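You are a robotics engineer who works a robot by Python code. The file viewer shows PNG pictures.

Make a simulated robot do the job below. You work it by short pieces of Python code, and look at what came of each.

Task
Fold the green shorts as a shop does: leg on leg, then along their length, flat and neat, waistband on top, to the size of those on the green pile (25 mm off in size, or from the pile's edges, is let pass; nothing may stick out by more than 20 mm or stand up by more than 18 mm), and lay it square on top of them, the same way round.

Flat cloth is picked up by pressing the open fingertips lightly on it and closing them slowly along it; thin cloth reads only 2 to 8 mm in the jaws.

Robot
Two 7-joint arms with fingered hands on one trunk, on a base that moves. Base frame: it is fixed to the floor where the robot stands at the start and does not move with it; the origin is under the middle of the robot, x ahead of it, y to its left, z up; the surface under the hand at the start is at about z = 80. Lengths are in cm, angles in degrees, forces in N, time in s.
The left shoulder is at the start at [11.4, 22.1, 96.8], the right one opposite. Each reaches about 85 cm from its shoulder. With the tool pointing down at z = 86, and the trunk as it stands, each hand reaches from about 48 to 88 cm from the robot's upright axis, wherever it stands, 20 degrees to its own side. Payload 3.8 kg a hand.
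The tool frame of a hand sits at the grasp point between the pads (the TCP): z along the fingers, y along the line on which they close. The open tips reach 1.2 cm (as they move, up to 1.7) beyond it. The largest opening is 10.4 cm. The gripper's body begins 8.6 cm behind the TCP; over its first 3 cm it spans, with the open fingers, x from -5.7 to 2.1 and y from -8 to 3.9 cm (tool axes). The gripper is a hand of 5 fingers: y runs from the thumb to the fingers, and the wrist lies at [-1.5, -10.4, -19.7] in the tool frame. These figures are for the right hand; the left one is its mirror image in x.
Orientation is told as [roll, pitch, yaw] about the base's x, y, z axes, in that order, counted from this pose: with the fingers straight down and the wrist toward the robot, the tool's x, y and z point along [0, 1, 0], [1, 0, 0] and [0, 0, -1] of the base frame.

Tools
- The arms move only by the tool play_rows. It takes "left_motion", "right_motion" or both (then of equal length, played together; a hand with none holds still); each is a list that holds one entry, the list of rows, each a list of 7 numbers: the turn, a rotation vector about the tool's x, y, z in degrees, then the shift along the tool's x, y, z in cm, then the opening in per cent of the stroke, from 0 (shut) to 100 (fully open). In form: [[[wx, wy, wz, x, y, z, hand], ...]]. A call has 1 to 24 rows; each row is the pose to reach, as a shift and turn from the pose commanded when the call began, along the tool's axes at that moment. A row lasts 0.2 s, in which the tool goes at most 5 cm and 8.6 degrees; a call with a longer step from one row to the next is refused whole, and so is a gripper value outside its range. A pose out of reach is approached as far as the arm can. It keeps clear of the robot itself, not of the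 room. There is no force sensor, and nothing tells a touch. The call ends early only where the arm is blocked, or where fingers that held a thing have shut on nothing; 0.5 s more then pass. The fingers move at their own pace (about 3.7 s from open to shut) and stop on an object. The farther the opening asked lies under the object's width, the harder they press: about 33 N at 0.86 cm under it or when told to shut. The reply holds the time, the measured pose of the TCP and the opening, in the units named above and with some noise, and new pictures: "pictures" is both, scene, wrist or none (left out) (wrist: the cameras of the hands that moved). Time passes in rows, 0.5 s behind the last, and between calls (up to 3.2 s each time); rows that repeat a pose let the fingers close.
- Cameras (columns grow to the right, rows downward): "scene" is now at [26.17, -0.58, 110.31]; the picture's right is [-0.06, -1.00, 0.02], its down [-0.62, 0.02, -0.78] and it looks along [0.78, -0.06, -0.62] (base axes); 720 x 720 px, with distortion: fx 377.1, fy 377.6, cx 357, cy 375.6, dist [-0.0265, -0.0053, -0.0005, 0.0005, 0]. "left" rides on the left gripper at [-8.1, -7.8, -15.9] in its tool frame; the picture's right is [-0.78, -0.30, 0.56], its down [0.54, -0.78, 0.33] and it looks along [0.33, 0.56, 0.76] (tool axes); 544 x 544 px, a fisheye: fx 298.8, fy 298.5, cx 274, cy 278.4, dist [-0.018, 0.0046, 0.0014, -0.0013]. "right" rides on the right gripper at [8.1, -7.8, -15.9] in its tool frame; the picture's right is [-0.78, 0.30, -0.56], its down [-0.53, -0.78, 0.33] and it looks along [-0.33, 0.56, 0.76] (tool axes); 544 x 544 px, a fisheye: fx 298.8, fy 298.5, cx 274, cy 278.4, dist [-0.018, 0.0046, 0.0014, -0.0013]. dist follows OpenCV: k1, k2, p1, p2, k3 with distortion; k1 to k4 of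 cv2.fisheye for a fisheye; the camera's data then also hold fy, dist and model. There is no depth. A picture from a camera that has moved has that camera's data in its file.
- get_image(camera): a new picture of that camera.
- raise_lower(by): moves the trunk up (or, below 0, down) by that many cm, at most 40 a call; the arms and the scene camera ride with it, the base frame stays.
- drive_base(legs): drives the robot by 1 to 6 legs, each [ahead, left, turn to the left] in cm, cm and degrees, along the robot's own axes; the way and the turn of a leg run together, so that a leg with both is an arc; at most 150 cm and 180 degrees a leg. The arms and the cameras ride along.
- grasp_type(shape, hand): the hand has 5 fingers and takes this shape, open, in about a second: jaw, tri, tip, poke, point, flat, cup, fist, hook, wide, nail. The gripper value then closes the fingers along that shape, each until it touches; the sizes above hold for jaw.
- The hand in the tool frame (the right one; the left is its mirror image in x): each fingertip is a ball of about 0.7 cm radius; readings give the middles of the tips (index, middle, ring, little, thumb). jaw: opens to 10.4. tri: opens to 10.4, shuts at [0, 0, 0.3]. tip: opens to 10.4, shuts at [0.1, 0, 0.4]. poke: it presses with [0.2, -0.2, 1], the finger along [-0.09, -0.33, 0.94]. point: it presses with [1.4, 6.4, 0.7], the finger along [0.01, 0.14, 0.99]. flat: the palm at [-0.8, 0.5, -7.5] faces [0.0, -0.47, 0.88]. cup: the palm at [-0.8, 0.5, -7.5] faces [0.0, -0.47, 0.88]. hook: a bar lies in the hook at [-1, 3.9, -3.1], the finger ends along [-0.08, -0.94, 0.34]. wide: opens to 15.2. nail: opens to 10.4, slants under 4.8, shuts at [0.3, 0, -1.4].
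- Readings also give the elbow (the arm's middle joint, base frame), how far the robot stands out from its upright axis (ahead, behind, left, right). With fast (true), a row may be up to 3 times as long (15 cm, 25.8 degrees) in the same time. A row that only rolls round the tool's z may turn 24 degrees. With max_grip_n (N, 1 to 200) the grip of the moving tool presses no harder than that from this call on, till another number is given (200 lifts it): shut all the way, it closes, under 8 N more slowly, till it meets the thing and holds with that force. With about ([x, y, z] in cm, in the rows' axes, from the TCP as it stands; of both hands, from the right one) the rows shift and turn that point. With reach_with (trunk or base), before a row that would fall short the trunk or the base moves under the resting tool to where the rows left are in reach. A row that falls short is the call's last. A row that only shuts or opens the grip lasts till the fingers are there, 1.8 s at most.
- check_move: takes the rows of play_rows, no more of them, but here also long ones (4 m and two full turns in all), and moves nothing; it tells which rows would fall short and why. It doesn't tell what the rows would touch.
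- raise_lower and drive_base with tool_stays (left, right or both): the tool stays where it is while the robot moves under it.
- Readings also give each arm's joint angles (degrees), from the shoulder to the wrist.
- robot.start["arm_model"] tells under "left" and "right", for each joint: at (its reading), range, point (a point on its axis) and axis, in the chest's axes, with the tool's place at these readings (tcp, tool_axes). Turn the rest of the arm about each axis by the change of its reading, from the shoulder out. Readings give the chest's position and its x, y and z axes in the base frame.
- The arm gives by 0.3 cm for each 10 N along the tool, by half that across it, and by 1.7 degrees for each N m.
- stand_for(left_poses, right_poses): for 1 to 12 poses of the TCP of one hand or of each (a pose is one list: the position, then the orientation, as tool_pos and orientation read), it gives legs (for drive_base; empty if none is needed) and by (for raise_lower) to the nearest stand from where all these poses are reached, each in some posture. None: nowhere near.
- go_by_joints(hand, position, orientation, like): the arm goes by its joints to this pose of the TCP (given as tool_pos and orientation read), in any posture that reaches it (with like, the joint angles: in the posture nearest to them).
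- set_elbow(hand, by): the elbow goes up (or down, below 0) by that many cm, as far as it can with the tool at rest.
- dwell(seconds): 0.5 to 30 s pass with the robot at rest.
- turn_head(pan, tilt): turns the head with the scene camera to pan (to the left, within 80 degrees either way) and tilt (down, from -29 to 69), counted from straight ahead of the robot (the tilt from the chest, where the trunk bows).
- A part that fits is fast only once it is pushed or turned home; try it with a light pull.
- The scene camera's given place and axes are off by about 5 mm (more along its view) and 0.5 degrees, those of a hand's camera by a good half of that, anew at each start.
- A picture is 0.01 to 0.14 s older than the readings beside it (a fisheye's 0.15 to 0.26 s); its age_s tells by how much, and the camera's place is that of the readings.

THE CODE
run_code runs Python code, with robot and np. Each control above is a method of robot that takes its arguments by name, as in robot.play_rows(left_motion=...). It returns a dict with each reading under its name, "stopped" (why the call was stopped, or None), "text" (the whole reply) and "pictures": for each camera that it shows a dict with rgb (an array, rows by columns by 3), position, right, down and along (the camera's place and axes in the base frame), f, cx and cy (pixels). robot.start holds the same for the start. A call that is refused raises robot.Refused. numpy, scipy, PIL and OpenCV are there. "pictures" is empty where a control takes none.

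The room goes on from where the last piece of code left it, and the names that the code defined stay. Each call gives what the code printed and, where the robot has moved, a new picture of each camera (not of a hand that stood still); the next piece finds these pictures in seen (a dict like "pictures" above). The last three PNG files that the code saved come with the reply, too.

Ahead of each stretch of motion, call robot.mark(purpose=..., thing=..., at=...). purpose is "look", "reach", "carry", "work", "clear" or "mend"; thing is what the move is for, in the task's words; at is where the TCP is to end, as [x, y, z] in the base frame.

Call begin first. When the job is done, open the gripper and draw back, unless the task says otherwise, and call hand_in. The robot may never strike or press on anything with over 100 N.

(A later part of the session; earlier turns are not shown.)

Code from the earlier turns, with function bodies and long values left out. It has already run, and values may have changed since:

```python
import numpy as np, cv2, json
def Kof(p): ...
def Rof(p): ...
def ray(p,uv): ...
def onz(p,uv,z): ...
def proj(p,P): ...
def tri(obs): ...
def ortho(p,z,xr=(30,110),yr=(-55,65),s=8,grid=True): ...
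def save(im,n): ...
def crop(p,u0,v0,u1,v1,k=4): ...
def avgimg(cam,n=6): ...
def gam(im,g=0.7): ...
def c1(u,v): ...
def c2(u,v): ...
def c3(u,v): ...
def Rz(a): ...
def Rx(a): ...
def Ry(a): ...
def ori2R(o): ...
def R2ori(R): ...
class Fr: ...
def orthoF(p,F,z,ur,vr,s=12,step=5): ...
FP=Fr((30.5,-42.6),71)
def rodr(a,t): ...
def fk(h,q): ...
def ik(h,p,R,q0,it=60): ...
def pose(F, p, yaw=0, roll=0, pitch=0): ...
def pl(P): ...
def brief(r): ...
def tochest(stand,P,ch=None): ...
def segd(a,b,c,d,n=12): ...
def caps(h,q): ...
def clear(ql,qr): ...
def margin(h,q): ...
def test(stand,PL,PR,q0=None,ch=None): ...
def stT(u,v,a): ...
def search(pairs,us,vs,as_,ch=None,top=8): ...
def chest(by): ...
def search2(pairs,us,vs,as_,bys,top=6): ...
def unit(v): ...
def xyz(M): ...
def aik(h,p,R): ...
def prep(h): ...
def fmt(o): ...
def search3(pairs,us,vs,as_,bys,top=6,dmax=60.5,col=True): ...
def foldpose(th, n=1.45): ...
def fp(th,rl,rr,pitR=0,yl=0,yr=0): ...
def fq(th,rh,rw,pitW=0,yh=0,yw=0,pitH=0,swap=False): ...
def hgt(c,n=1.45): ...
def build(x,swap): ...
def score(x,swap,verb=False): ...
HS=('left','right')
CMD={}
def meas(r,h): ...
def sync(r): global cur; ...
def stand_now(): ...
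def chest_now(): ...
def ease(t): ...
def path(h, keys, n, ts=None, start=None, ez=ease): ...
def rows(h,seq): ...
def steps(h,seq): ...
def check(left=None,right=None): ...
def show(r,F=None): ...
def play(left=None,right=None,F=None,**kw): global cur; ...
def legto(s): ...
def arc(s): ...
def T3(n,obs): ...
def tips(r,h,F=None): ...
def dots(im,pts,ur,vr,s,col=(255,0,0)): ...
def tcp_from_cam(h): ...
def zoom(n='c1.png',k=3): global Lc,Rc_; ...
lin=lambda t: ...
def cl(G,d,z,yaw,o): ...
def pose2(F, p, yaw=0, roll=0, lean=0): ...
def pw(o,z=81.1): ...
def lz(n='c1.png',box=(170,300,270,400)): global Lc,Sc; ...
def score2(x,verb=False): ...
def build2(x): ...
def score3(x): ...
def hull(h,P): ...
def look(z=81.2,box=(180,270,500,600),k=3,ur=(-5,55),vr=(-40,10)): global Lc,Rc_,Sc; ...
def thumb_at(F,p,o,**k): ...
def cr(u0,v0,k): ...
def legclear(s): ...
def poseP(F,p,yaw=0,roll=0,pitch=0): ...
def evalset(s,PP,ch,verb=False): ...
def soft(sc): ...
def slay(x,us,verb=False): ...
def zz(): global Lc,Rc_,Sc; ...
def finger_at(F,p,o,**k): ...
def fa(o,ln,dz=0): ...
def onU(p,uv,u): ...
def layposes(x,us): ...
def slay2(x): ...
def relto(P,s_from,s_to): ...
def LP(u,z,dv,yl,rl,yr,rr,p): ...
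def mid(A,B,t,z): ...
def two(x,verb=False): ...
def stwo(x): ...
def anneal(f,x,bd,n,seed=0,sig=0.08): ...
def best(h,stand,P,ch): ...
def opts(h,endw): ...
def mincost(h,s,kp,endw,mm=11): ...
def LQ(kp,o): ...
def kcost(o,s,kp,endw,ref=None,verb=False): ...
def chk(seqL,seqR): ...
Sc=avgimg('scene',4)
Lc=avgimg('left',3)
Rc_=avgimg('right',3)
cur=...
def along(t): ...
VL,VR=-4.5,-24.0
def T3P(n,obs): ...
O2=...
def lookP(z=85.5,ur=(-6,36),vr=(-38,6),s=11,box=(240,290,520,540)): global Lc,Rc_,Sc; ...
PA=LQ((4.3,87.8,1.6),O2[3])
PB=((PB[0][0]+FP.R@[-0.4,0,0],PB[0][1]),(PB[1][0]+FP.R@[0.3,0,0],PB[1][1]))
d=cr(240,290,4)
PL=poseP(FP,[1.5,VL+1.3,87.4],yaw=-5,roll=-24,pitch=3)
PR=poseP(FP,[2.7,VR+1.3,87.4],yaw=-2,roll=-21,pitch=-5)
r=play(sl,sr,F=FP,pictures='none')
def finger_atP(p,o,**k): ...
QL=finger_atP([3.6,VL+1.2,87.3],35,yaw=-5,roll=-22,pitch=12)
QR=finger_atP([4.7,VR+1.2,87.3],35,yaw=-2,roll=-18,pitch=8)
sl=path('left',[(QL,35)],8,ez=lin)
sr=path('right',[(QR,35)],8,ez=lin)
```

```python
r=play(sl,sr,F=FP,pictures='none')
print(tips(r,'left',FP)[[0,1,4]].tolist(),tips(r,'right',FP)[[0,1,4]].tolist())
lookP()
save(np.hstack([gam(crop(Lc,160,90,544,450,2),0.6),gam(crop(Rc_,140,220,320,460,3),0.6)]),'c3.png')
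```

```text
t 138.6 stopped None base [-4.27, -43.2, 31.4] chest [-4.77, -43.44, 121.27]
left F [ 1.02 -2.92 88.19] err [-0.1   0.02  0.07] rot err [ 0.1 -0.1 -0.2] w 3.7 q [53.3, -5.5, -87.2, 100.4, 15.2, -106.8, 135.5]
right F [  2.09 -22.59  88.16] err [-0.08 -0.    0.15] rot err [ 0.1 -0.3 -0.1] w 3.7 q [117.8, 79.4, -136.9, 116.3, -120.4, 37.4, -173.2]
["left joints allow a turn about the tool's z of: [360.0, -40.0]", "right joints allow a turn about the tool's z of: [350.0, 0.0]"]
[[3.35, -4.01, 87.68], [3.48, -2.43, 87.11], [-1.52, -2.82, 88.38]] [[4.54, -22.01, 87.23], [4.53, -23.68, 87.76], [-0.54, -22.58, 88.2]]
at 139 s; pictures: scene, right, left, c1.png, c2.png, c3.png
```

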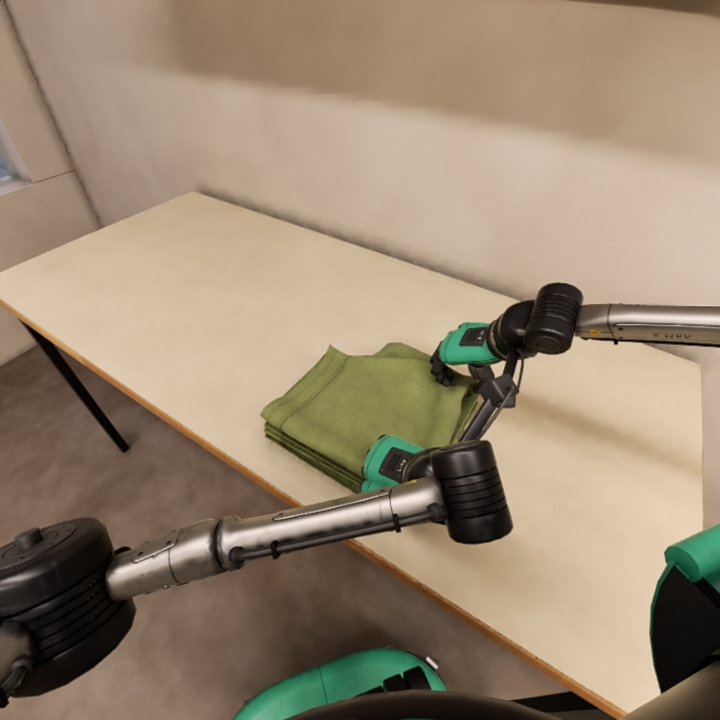

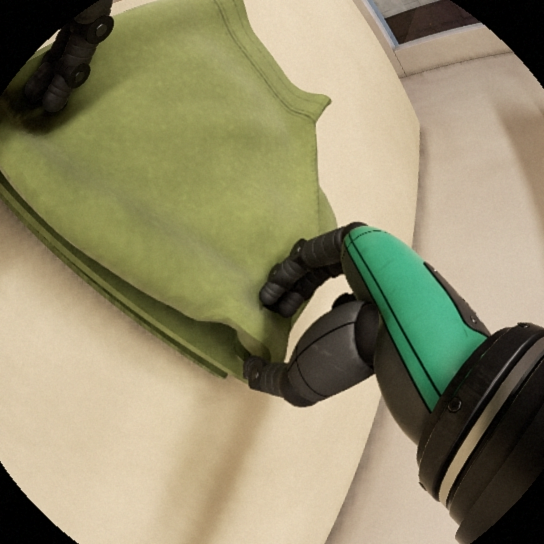

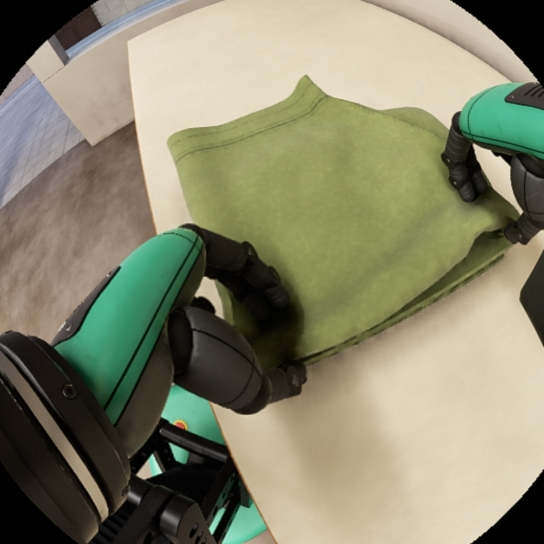

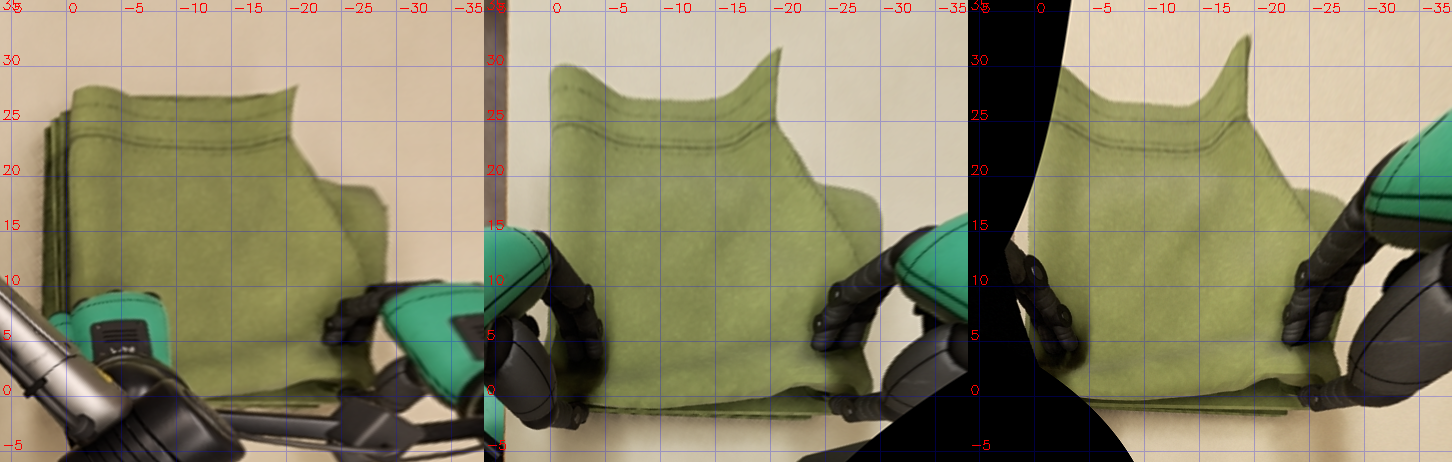

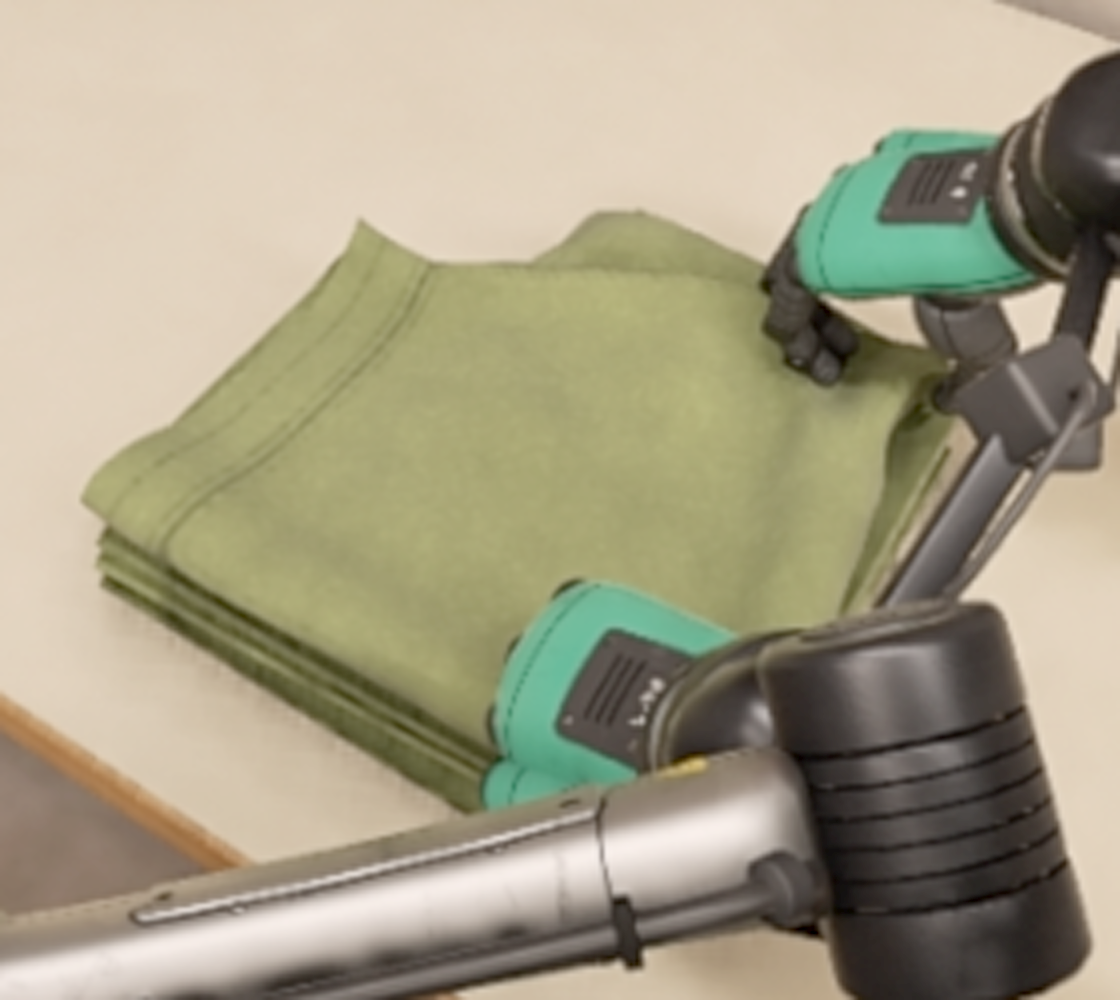

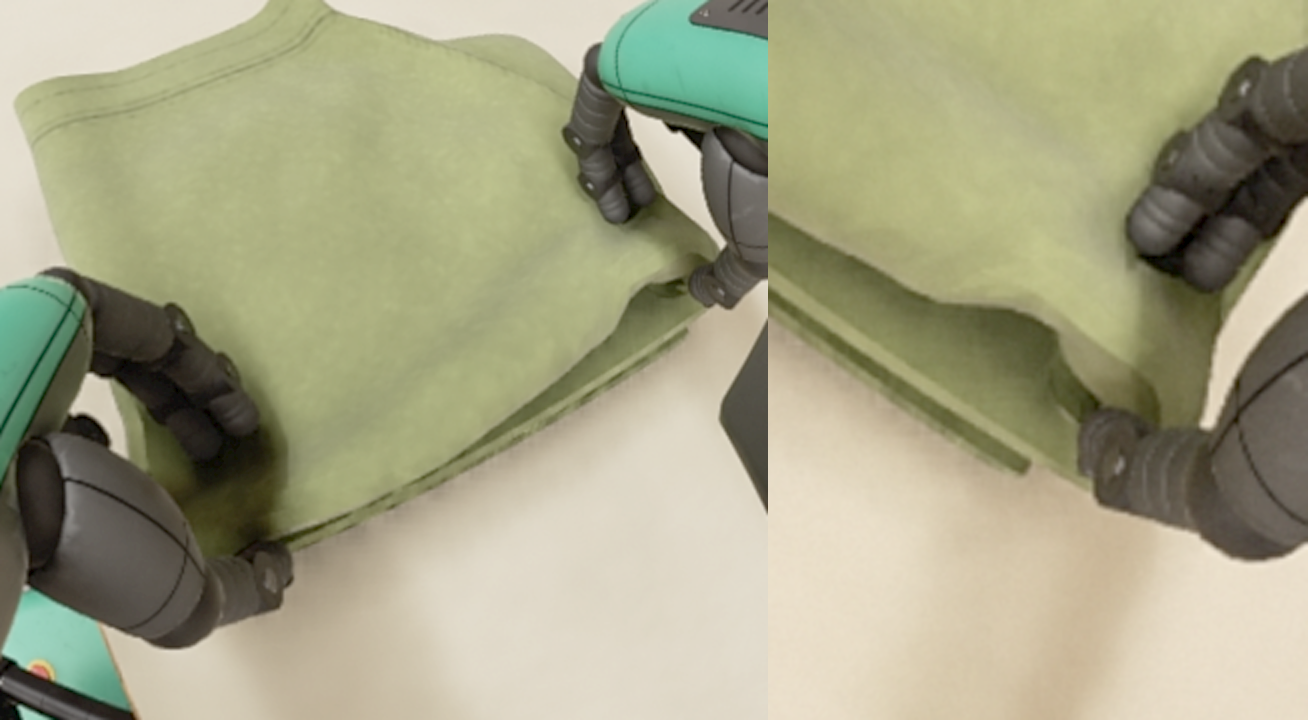

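```python
import inspect
lookP()
save(np.hstack([gam(Lc['rgb'],0.7),gam(Rc_['rgb'],0.7)]),'c3.png')
```

```text
at 139 s; pictures: c1.png, c2.png, c3.png
```

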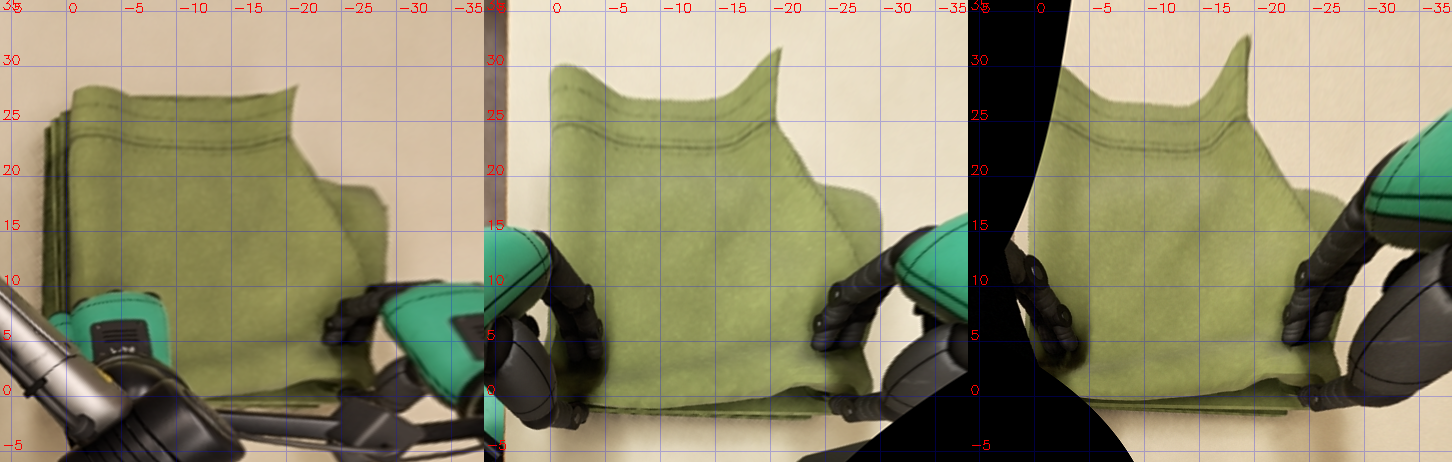

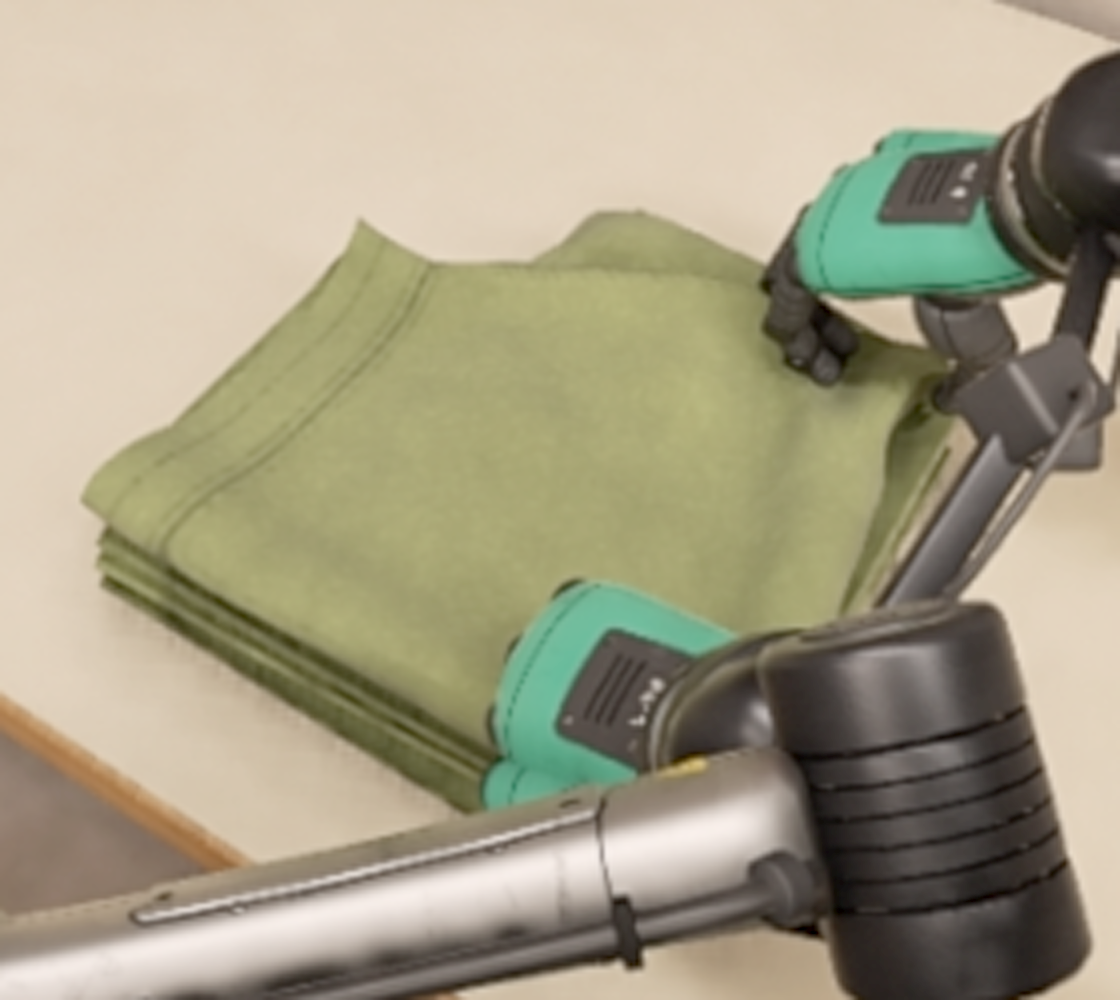

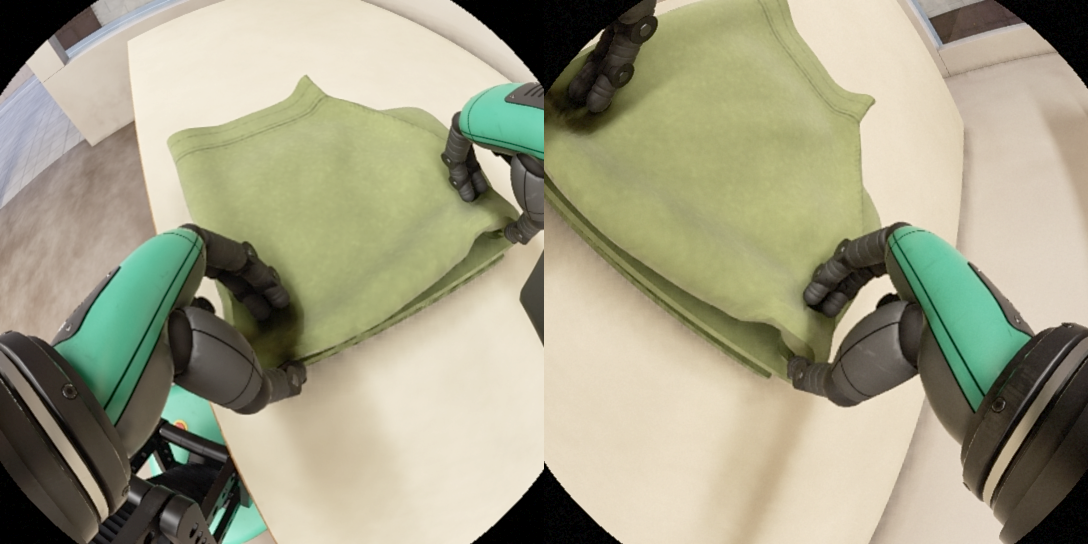

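```python
Lc=avgimg('left',6);Rc_=avgimg('right',6);Sc=avgimg('scene',6)
save(gam(crop(Rc_,120,220,340,400,5),0.65),'c1.png')
save(gam(crop(Lc,380,150,544,330,6),0.65),'c2.png')
save(gam(crop(Sc,430,340,500,450,9),0.65),'c3.png')
```

```text
at 139 s; pictures: c1.png, c2.png, c3.png
```

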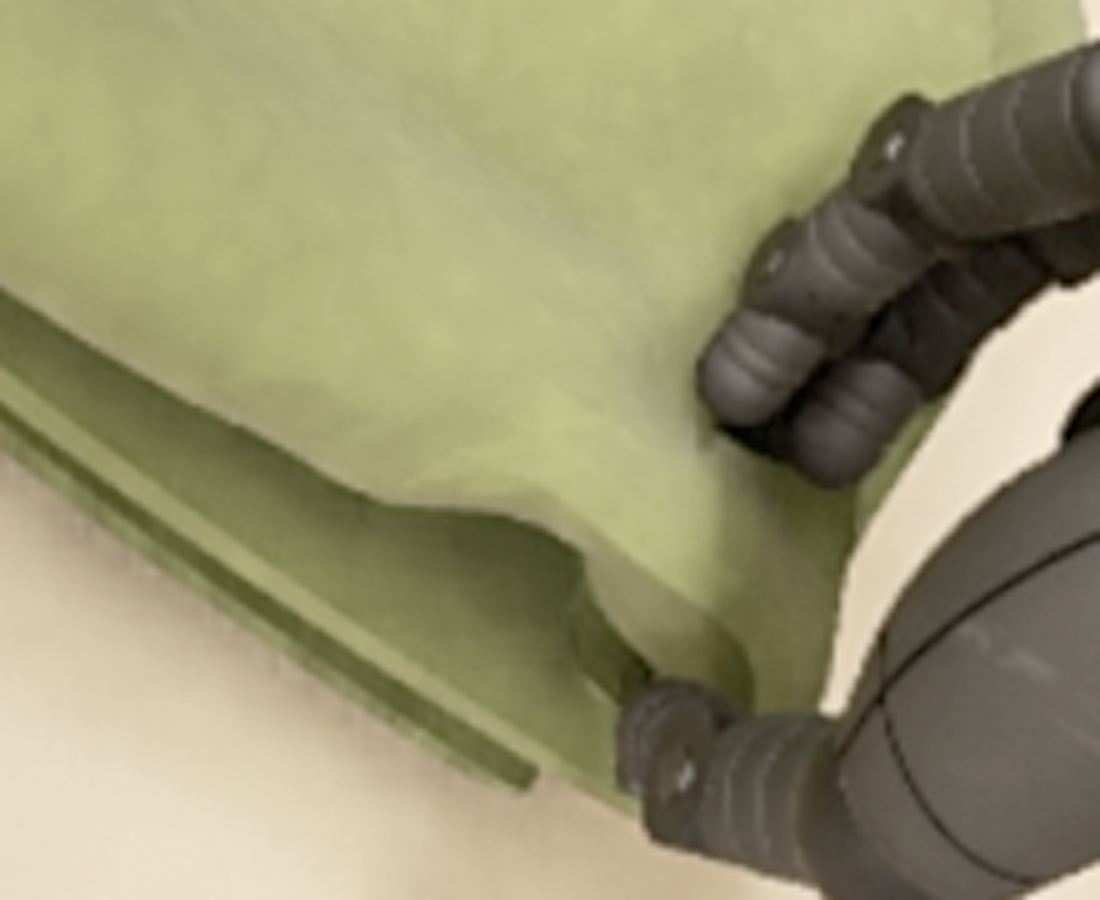

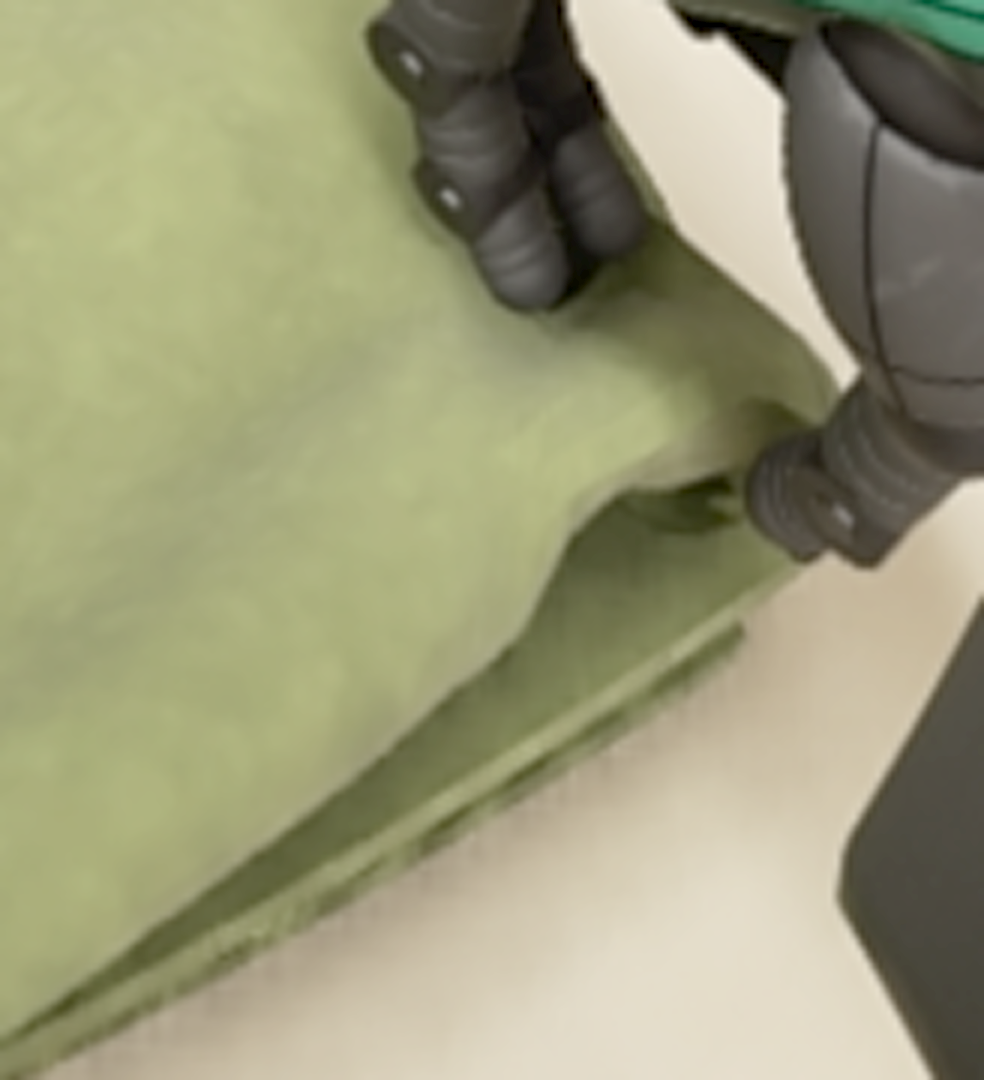

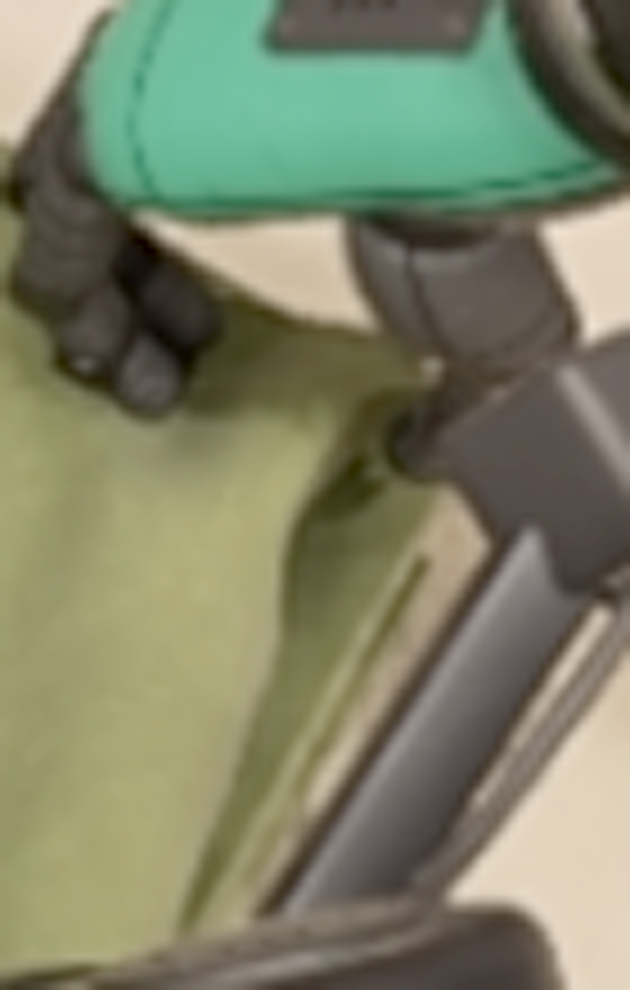

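```python
a=cr(120,220,5);b=cr(380,150,6);c=cr(430,340,9)
T3P('notch',[(Rc_,a(582,558)),(Lc,b(622,490))])
T3P('notch3',[(Rc_,a(582,558)),(Lc,b(622,490)),(Sc,c(312,505))])
T3P('kink',[(Rc_,a(385,503)),(Lc,b(525,630)),(Sc,c(280,640))])
T3P('apex',[(Rc_,a(505,515)),(Lc,b(570,538)),(Sc,c(285,560))])
T3P('arch',[(Rc_,a(735,640)),(Lc,b(765,402)),(Sc,c(378,395))])
T3P('pile lower corner',[(Rc_,a(535,780)),(Lc,b(742,630)),(Sc,c(425,560))])
print(tips(cur,'right',FP));print(tips(cur,'left',FP))
for h in HS: print(h,FP.l(CMD[h][0]),(FP.R.T@CMD[h][1]).round(2))
```

```text
notch [ -0.62 -16.82  92.56] [0.1, 0.1]
notch3 [  0.67 -20.17  88.51] [0.29, 0.49, 0.36]
kink [ 8.000e-02 -1.808e+01  8.742e+01] [0.23, 0.61, 0.44]
apex [  0.64 -19.21  88.05] [0.25, 0.56, 0.39]
arch [  0.23 -20.97  90.8 ] [0.47, 0.65, 0.47]
pile lower corner [ -1.42 -23.03  85.68] [0.13, 0.6, 0.56]
[[  4.54 -22.01  87.23]
 [  4.53 -23.68  87.76]
 [  2.16 -23.26  94.17]
 [  2.19 -24.2   95.24]
 [ -0.54 -22.58  88.2 ]]
[[ 3.35 -4.01 87.68]
 [ 3.48 -2.43 87.11]
 [ 1.41  1.52 92.39]
 [ 1.52  2.8  92.58]
 [-1.52 -2.82 88.38]]
left [ 1.12350059 -2.93985091 88.11868769] [[ 0.01  0.98 -0.19]
 [ 0.92 -0.08 -0.37]
 [-0.38 -0.18 -0.91]]
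right [  2.17343575 -22.5900126   88.0109041 ] [[-0.01  0.99 -0.13]
 [ 0.95 -0.03 -0.31]
 [-0.31 -0.13 -0.94]]
at 139 s; pictures: none, as the robot has not moved
```

```python
from scipy.ndimage import gaussian_filter as gf
def warpg(p,z,us,vs,ch=None):
    U,V=np.meshgrid(us,vs,indexing='ij')
    Z=np.full(U.size,z) if np.isscalar(z) else z.ravel()
    uv=proj(p,FP.w(np.c_[U.ravel(),V.ravel(),Z])).astype(np.float32)
    im=cv2.remap(np.ascontiguousarray(p['rgb']).astype(np.float32),uv[:,0].reshape(U.shape),uv[:,1].reshape(U.shape),cv2.INTER_CUBIC)
    return im
def sweep(A,B,ur=(-3,30),vr=(-32,3),zs=np.arange(83,91,0.1),s=8,s1=1.2,s2=5,w=10):
    us=np.arange(ur[1],ur[0],-1/s);vs=np.arange(vr[1],vr[0],-1/s);out=[]
    for z in zs:
        f=[]
        for p in (A,B):
            im=warpg(p,z,us,vs);g=np.log(im.sum(2)+30)
            h=gf(g,s1)-gf(g,s2);h=h/np.sqrt(gf(h*h,s2)+1e-6);f.append(h)
        out.append(gf(f[0]*f[1],w)/np.sqrt(gf(f[0]**2,w)*gf(f[1]**2,w)+1e-9))
    out=np.array(out);return us,vs,zs[out.argmax(0)],out.max(0)
import matplotlib;matplotlib.use('Agg');import matplotlib.pyplot as plt
```

```text
Traceback (most recent call last):
  File "code94", line 17, in <module>
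    import matplotlib;matplotlib.use('Agg');import matplotlib.pyplot as plt
    ^^^^^^^^^^^^^^^^^
ModuleNotFoundError: No module named 'matplotlib'
at 139 s; pictures: none, as the robot has not moved
```

```python
def hmap(us,vs,Z,C,thr=0.3,k=3,lo=84,hi=89,step=2):
    im=cv2.applyColorMap((np.clip((Z-lo)/(hi-lo),0,1)*255).astype(np.uint8),cv2.COLORMAP_JET)[...,::-1].copy()
    im[C<thr]=128
    im=cv2.resize(im,None,fx=k,fy=k,interpolation=cv2.INTER_NEAREST)
    for u in range(int(us.min())+1,int(us.max())+1):
        if u%step: continue
        i=np.argmin(abs(us-u));cv2.putText(im,str(u),(0,i*k+4),0,0.45,(255,255,255),1)
        for v in range(int(vs.min())+1,int(vs.max())-1):
            if v%step: continue
            j=np.argmin(abs(vs-v))
            if u==0: cv2.putText(im,str(v),(j*k-10,12),0,0.45,(255,255,255),1)
            if C[i,j]>=thr: cv2.putText(im,'%.1f'%(Z[i,j]-80),(j*k-12,i*k+4),0,0.42,(0,0,0),1)
    return im
o=sweep(Lc,Rc_);save(hmap(*o),'c1.png')
o2=sweep(Lc,Sc,s1=2,s2=8,w=12);save(hmap(*o2),'c2.png')
```

```text
code94:13: RuntimeWarning: invalid value encountered in log
  im=warpg(p,z,us,vs);g=np.log(im.sum(2)+30)
at 139 s; pictures: c1.png, c2.png
```

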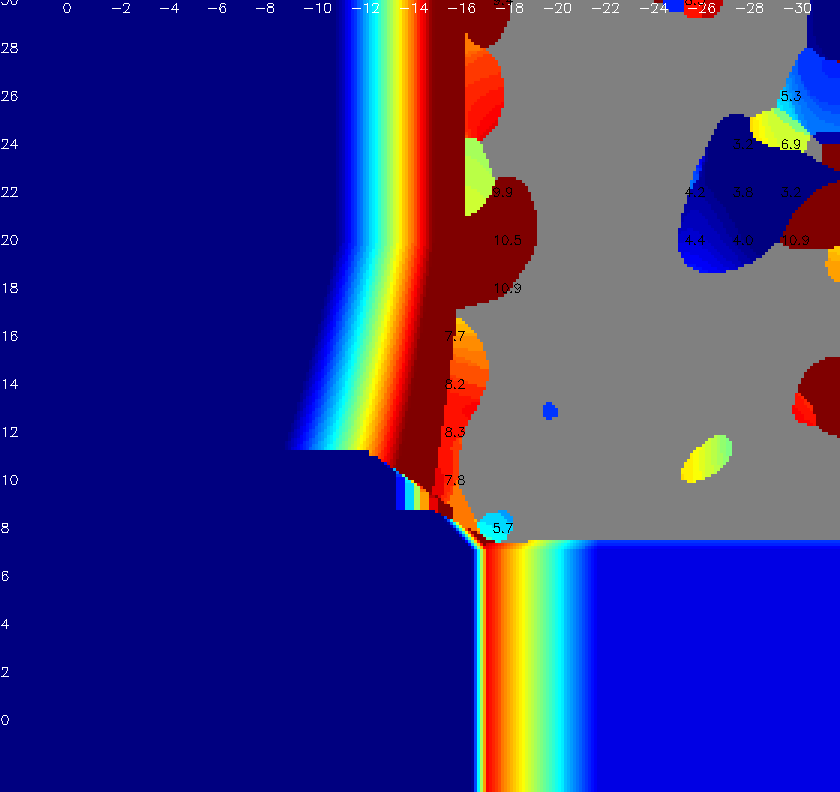

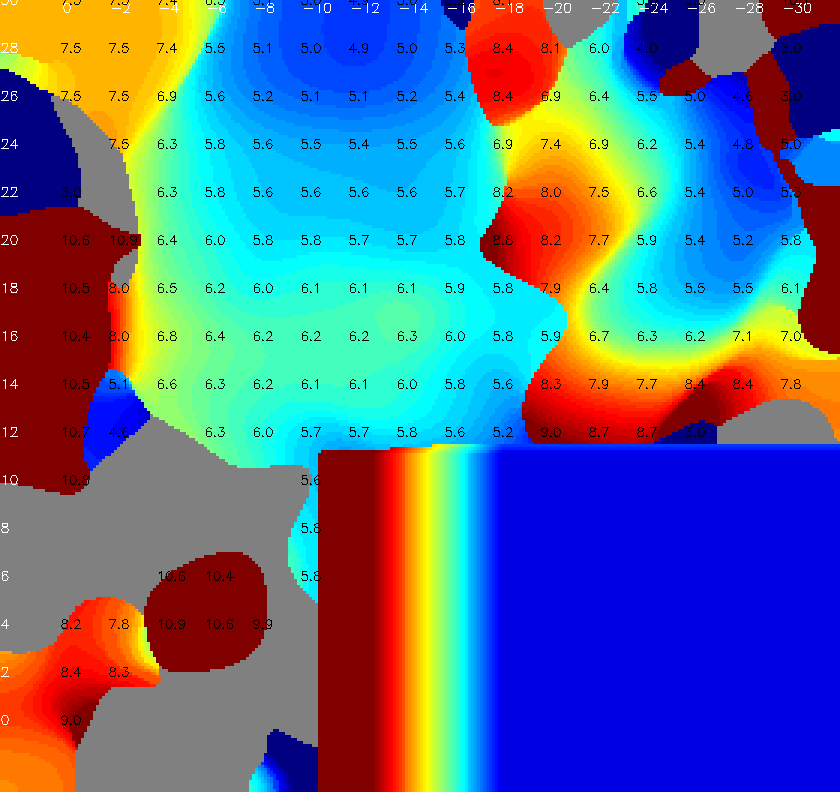

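```python
def sweep(A,B,ur=(-3,30),vr=(-32,3),zs=np.arange(83.5,90,0.1),s=8,s1=1.2,s2=5,w=10):
    us=np.arange(ur[1],ur[0],-1/s);vs=np.arange(vr[1],vr[0],-1/s);out=[]
    for z in zs:
        f=[]
        for p in (A,B):
            im=np.clip(warpg(p,z,us,vs),0,255);g=np.log(im.sum(2)+30)
            h=gf(g,s1)-gf(g,s2);h=h/np.sqrt(gf(h*h,s2)+1e-6);f.append(h)
        out.append(gf(f[0]*f[1],w)/np.sqrt(gf(f[0]**2,w)*gf(f[1]**2,w)+1e-9))
    out=np.array(out);return us,vs,zs[out.argmax(0)],out.max(0)
o=sweep(Lc,Rc_);save(hmap(*o),'c1.png')
o2=sweep(Lc,Sc,s1=1.5,s2=6,w=10);save(hmap(*o2),'c2.png')
o3=sweep(Rc_,Sc,s1=1.5,s2=6,w=10);save(hmap(*o3),'c3.png')
```

```text
at 139 s; pictures: c1.png, c2.png, c3.png
```

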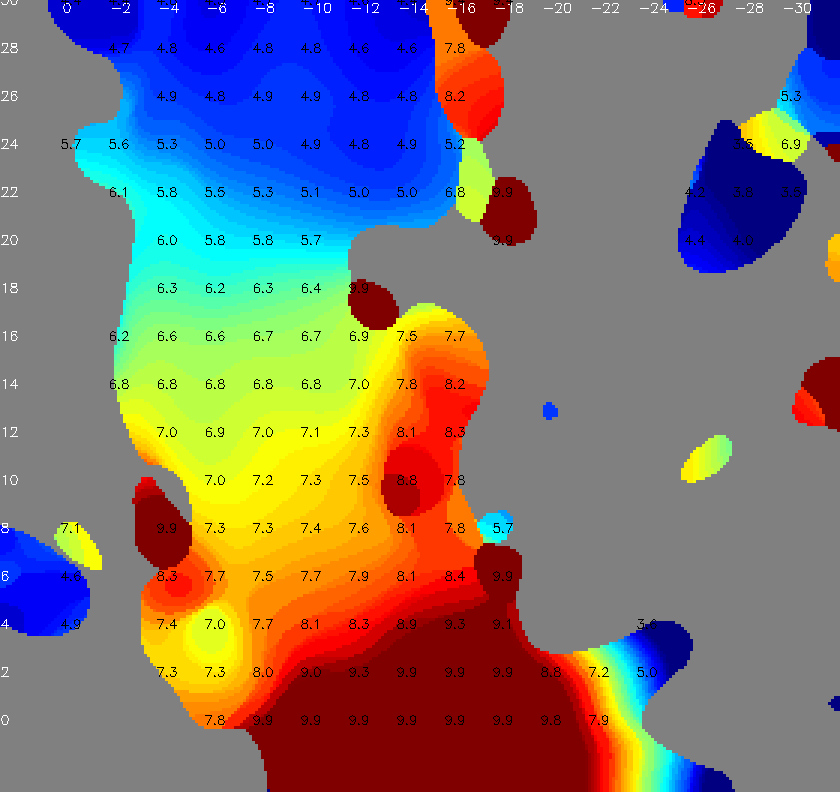

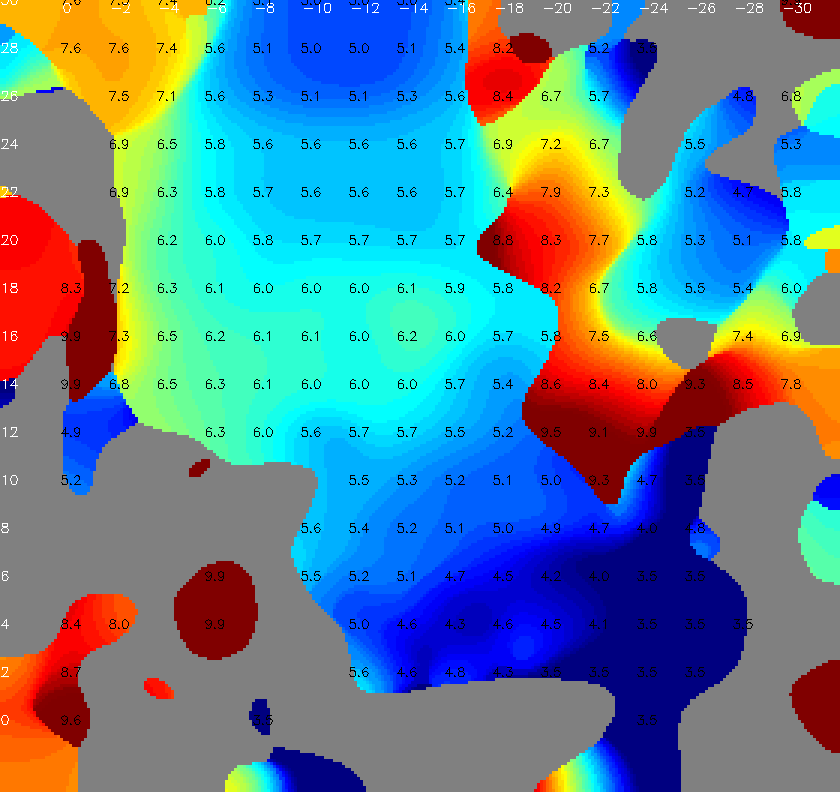

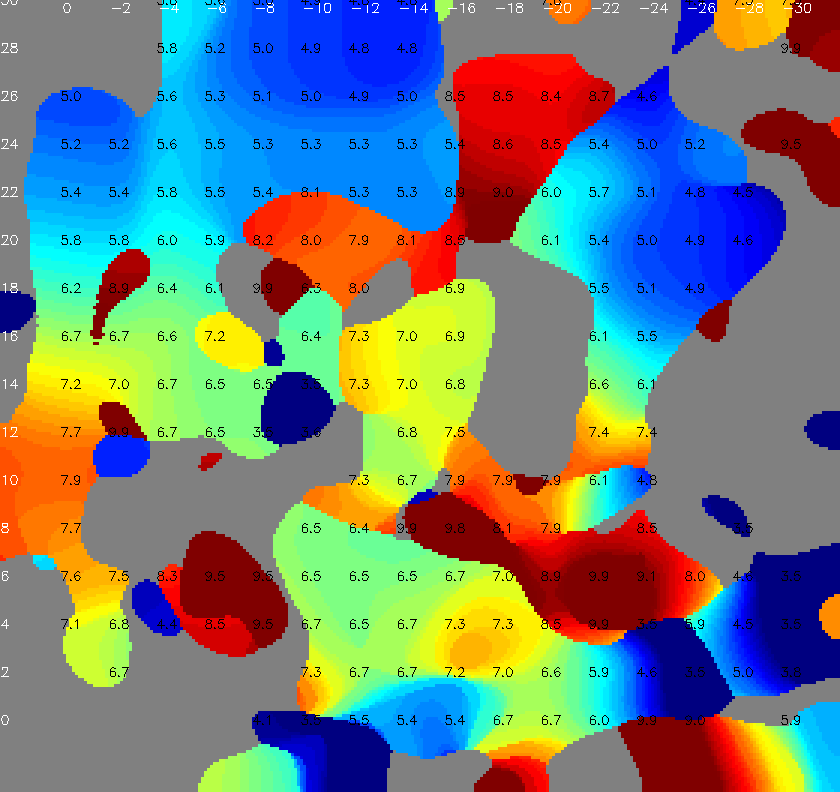

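```python
print(FP.l(np.array(Sc['position'])))
def lift(h,dz,du=0,dv=0): return (CMD[h][0]+FP.R@np.array([du,dv,dz]),CMD[h][1])
for yl,yr in((-75,-25),(-60,-15),(-90,-35)):
    sl=path('left',[(lift('left',3.5,0.5),35),(poseP(FP,[13,-8,95.5],yl*0.55,-10,0),25),(poseP(FP,[24.8,-15.5,93],yl,0,0),12)],18,ts=[0.2,0.6,1])
    sr=path('right',[(lift('right',3.0,0.2),35),(poseP(FP,[2.2,-21,94.5],yr,-8,0),12)],18,ts=[0.3,1])
    print(yl,yr);check(sl,sr)
```

```text
[ -4.54535944  23.18323117 134.22      ]
-75 -25
steps {'left': (np.float64(3.0), 10.3), 'right': (np.float64(0.6), 3.3)}
right hand would fall short: row 6, 7, 8 (row 6: joint 3, 7 at its end (1 is at the shoulder); short by 0.6 cm and 1.0 degrees; another posture of the arm reaches the last pose; with reach_with the robot looks for a place from which the rows are in reach)
left fingertips at the last pose, as now bent (base frame): [[55.6, -25.2, 92.6], [55.8, -23.5, 92.6], [52.7, -21.7, 98.5], [52.7, -20.6, 99.2], [50.6, -24.1, 92.7]]
right fingertips at the last pose, as now bent (base frame): [[52.2, -45.1, 94.3], [53.4, -46.3, 94.4], [51.6, -49.4, 100.3], [52.3, -50.3, 101.1], [49.3, -49.3, 94.1]]
model m/d/e 3/2/4 3/2/1 3/2/-1 3/2/-1 3/3/-1 3/2/0 3/2/1 3/2/6 3/1/10 3/1/14 3/1/16 3/2/17 7/3/18 11/4/19 15/6/19 18/8/18 18/9/18 17/10/18
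-60 -15
steps {'left': (np.float64(3.0), 8.5), 'right': (np.float64(0.6), 2.3)}
right hand would fall short: row 6, 7, 8, 9, 10, 11 (row 6: joint 3, 7 at its end (1 is at the shoulder); short by 0.6 cm and 1.0 degrees; another posture of the arm reaches the last pose; with reach_with the robot looks for a place from which the rows are in reach)
left fingertips at the last pose, as now bent (base frame): [[55.8, -24.6, 92.6], [55.5, -22.9, 92.6], [52.0, -21.9, 98.5], [51.7, -20.9, 99.2], [50.6, -24.8, 92.7]]
right fingertips at the last pose, as now bent (base frame): [[51.8, -44.9, 94.2], [53.2, -45.9, 94.4], [52.0, -49.1, 100.3], [52.8, -49.9, 101.1], [49.6, -49.6, 94.1]]
model m/d/e 3/2/4 3/2/1 3/2/-1 3/2/-1 3/3/-1 3/2/0 3/2/1 3/2/5 3/1/10 3/1/13 3/1/15 3/0/17 3/2/18 3/5/18 3/7/18 4/8/18 6/8/18 7/9/17
-90 -35
steps {'left': (np.float64(3.0), 12.2), 'right': (np.float64(0.6), 4.4)}
right hand would fall short: row 6, 7 (row 6: joint 3, 7 at its end (1 is at the shoulder); short by 0.6 cm and 1.0 degrees; another posture of the arm reaches the last pose; with reach_with the robot looks for a place from which the rows are in reach)
left fingertips at the last pose, as now bent (base frame): [[55.3, -25.8, 92.6], [55.9, -24.2, 92.6], [53.4, -21.7, 98.5], [53.6, -20.6, 99.2], [50.7, -23.4, 92.7]]
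right fingertips at the last pose, as now bent (base frame): [[52.6, -45.3, 94.4], [53.6, -46.7, 94.4], [51.2, -49.6, 100.2], [51.7, -50.6, 101.0], [49.0, -49.0, 94.0]]
model m/d/e 3/2/4 3/2/1 3/2/-1 3/2/-1 3/3/-1 3/3/0 3/2/2 3/2/6 3/1/11 3/1/14 4/1/16 9/2/18 15/3/19 18/4/19 17/6/19 16/7/19 16/9/18 15/10/18
at 139 s; pictures: scene
```

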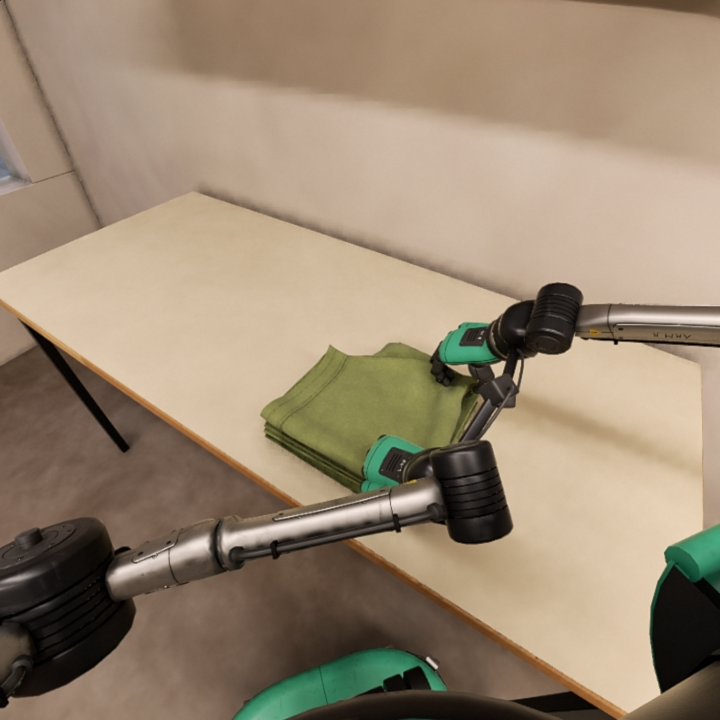

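```python
def liftr(h,dz,du=0,dv=0,yaw=0): return (CMD[h][0]+FP.R@np.array([du,dv,dz]),Rz(yaw)@CMD[h][1])
sl=path('left',[(liftr('left',3.5,0.5,0,-3),35),(poseP(FP,[13,-8,95.5],-36,-10,0),25),(poseP(FP,[24.8,-15.0,93.5],-70,0,0),12)],20,ts=[0.22,0.6,1])
sr=path('right',[(liftr('right',3.0,0.2,0,-9),35),(poseP(FP,[2.2,-21,94.0],-30,-8,0),12)],20,ts=[0.35,1])
check(sl,sr)
```

```text
steps {'left': (np.float64(2.8), 7.7), 'right': (np.float64(0.5), 2.4)}
every row is in reach
left fingertips at the last pose, as now bent (base frame): [[55.2, -24.8, 93.1], [55.2, -23.1, 93.1], [52.0, -21.6, 99.0], [51.9, -20.5, 99.7], [50.1, -24.1, 93.2]]
right fingertips at the last pose, as now bent (base frame): [[52.4, -45.2, 93.8], [53.5, -46.5, 93.9], [51.4, -49.5, 99.7], [52.0, -50.5, 100.6], [49.1, -49.1, 93.6]]
model m/d/e 3/2/5 3/2/2 3/2/0 3/2/0 3/2/0 3/3/0 4/2/0 6/2/2 7/1/6 10/1/10 13/0/13 15/0/15 18/0/17 20/1/18 19/2/18 19/3/19 18/5/19 17/6/18 17/8/18 16/9/18
at 139 s; pictures: scene
```

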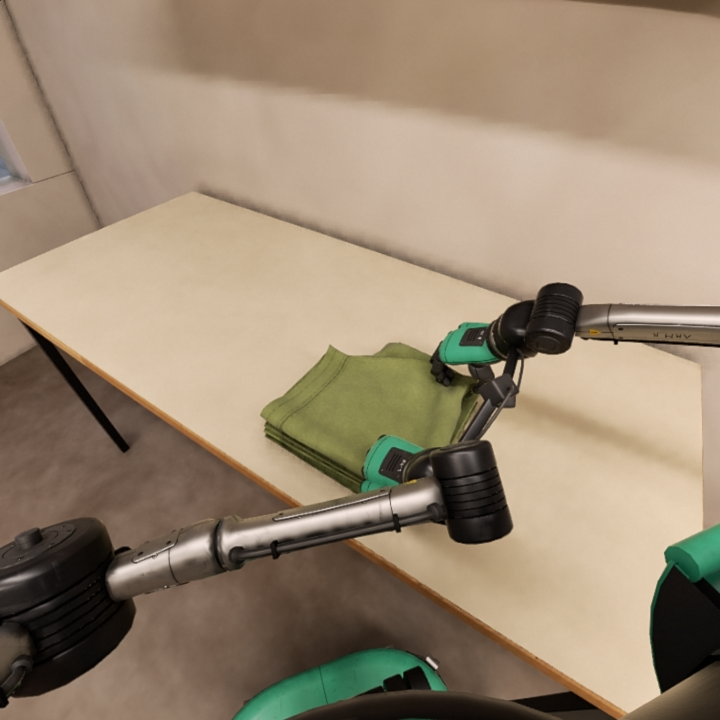

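```python
sl=path('left',[(liftr('left',3.5,1.0,0.3,-2),35),(poseP(FP,[14,-6,95.0],-30,-12,0),25),(poseP(FP,[24.8,-14.5,93.5],-66,0,0),12)],20,ts=[0.22,0.56,1])
sr=path('right',[(liftr('right',3.0,0.2,0,-9),35),(poseP(FP,[2.2,-21.5,94.0],-28,-8,0),12)],20,ts=[0.35,1])
check(sl,sr)
if all('short' not in l for l in chk(sl,sr)):
    robot.mark(purpose='reach',thing='raised corners of the green shorts',at=list(map(float,sl[-1][0])))
    r=play(sl,sr,F=FP,pictures='none')
    lookP()
    save(np.hstack([gam(Lc['rgb'],0.7),gam(Rc_['rgb'],0.7)]),'c3.png')
```

```text
steps {'left': (np.float64(3.0), 7.4), 'right': (np.float64(0.5), 2.2)}
every row is in reach
left fingertips at the last pose, as now bent (base frame): [[54.8, -24.5, 93.1], [54.7, -22.8, 93.1], [51.3, -21.5, 99.0], [51.1, -20.4, 99.7], [49.7, -24.2, 93.2]]
right fingertips at the last pose, as now bent (base frame): [[52.8, -45.3, 93.8], [54.0, -46.5, 93.9], [52.0, -49.6, 99.7], [52.6, -50.5, 100.6], [49.7, -49.4, 93.6]]
model m/d/e 3/2/5 3/2/1 3/2/0 3/2/-1 3/3/-1 3/3/0 4/3/0 6/2/2 8/2/4 10/1/8 12/1/12 14/1/15 16/1/17 18/2/18 20/3/19 19/4/19 19/6/19 18/7/19 18/8/18 18/9/18
t 143.2 stopped None base [-4.27, -43.2, 31.4] chest [-4.77, -43.42, 121.28]
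left F [ 24.78 -14.52  93.6 ] err [-0.02 -0.02  0.1 ] rot err [-0.3  0.1  0.1] w 1.41 q [85.6, 3.5, -90.7, 66.6, 56.6, -56.8, 45.9]
right F [  2.09 -21.47  94.11] err [-0.11  0.03  0.11] rot err [-0.1  0.  -0.1] w 1.15 q [114.0, 89.9, -124.0, 126.2, -129.4, 46.5, -141.7]
["left joints allow a turn about the tool's z of: [60.0, -60.0]", "right joints allow a turn about the tool's z of: [330.0, -10.0]"]
at 143 s; pictures: scene, right, left, c1.png, c2.png, c3.png
```

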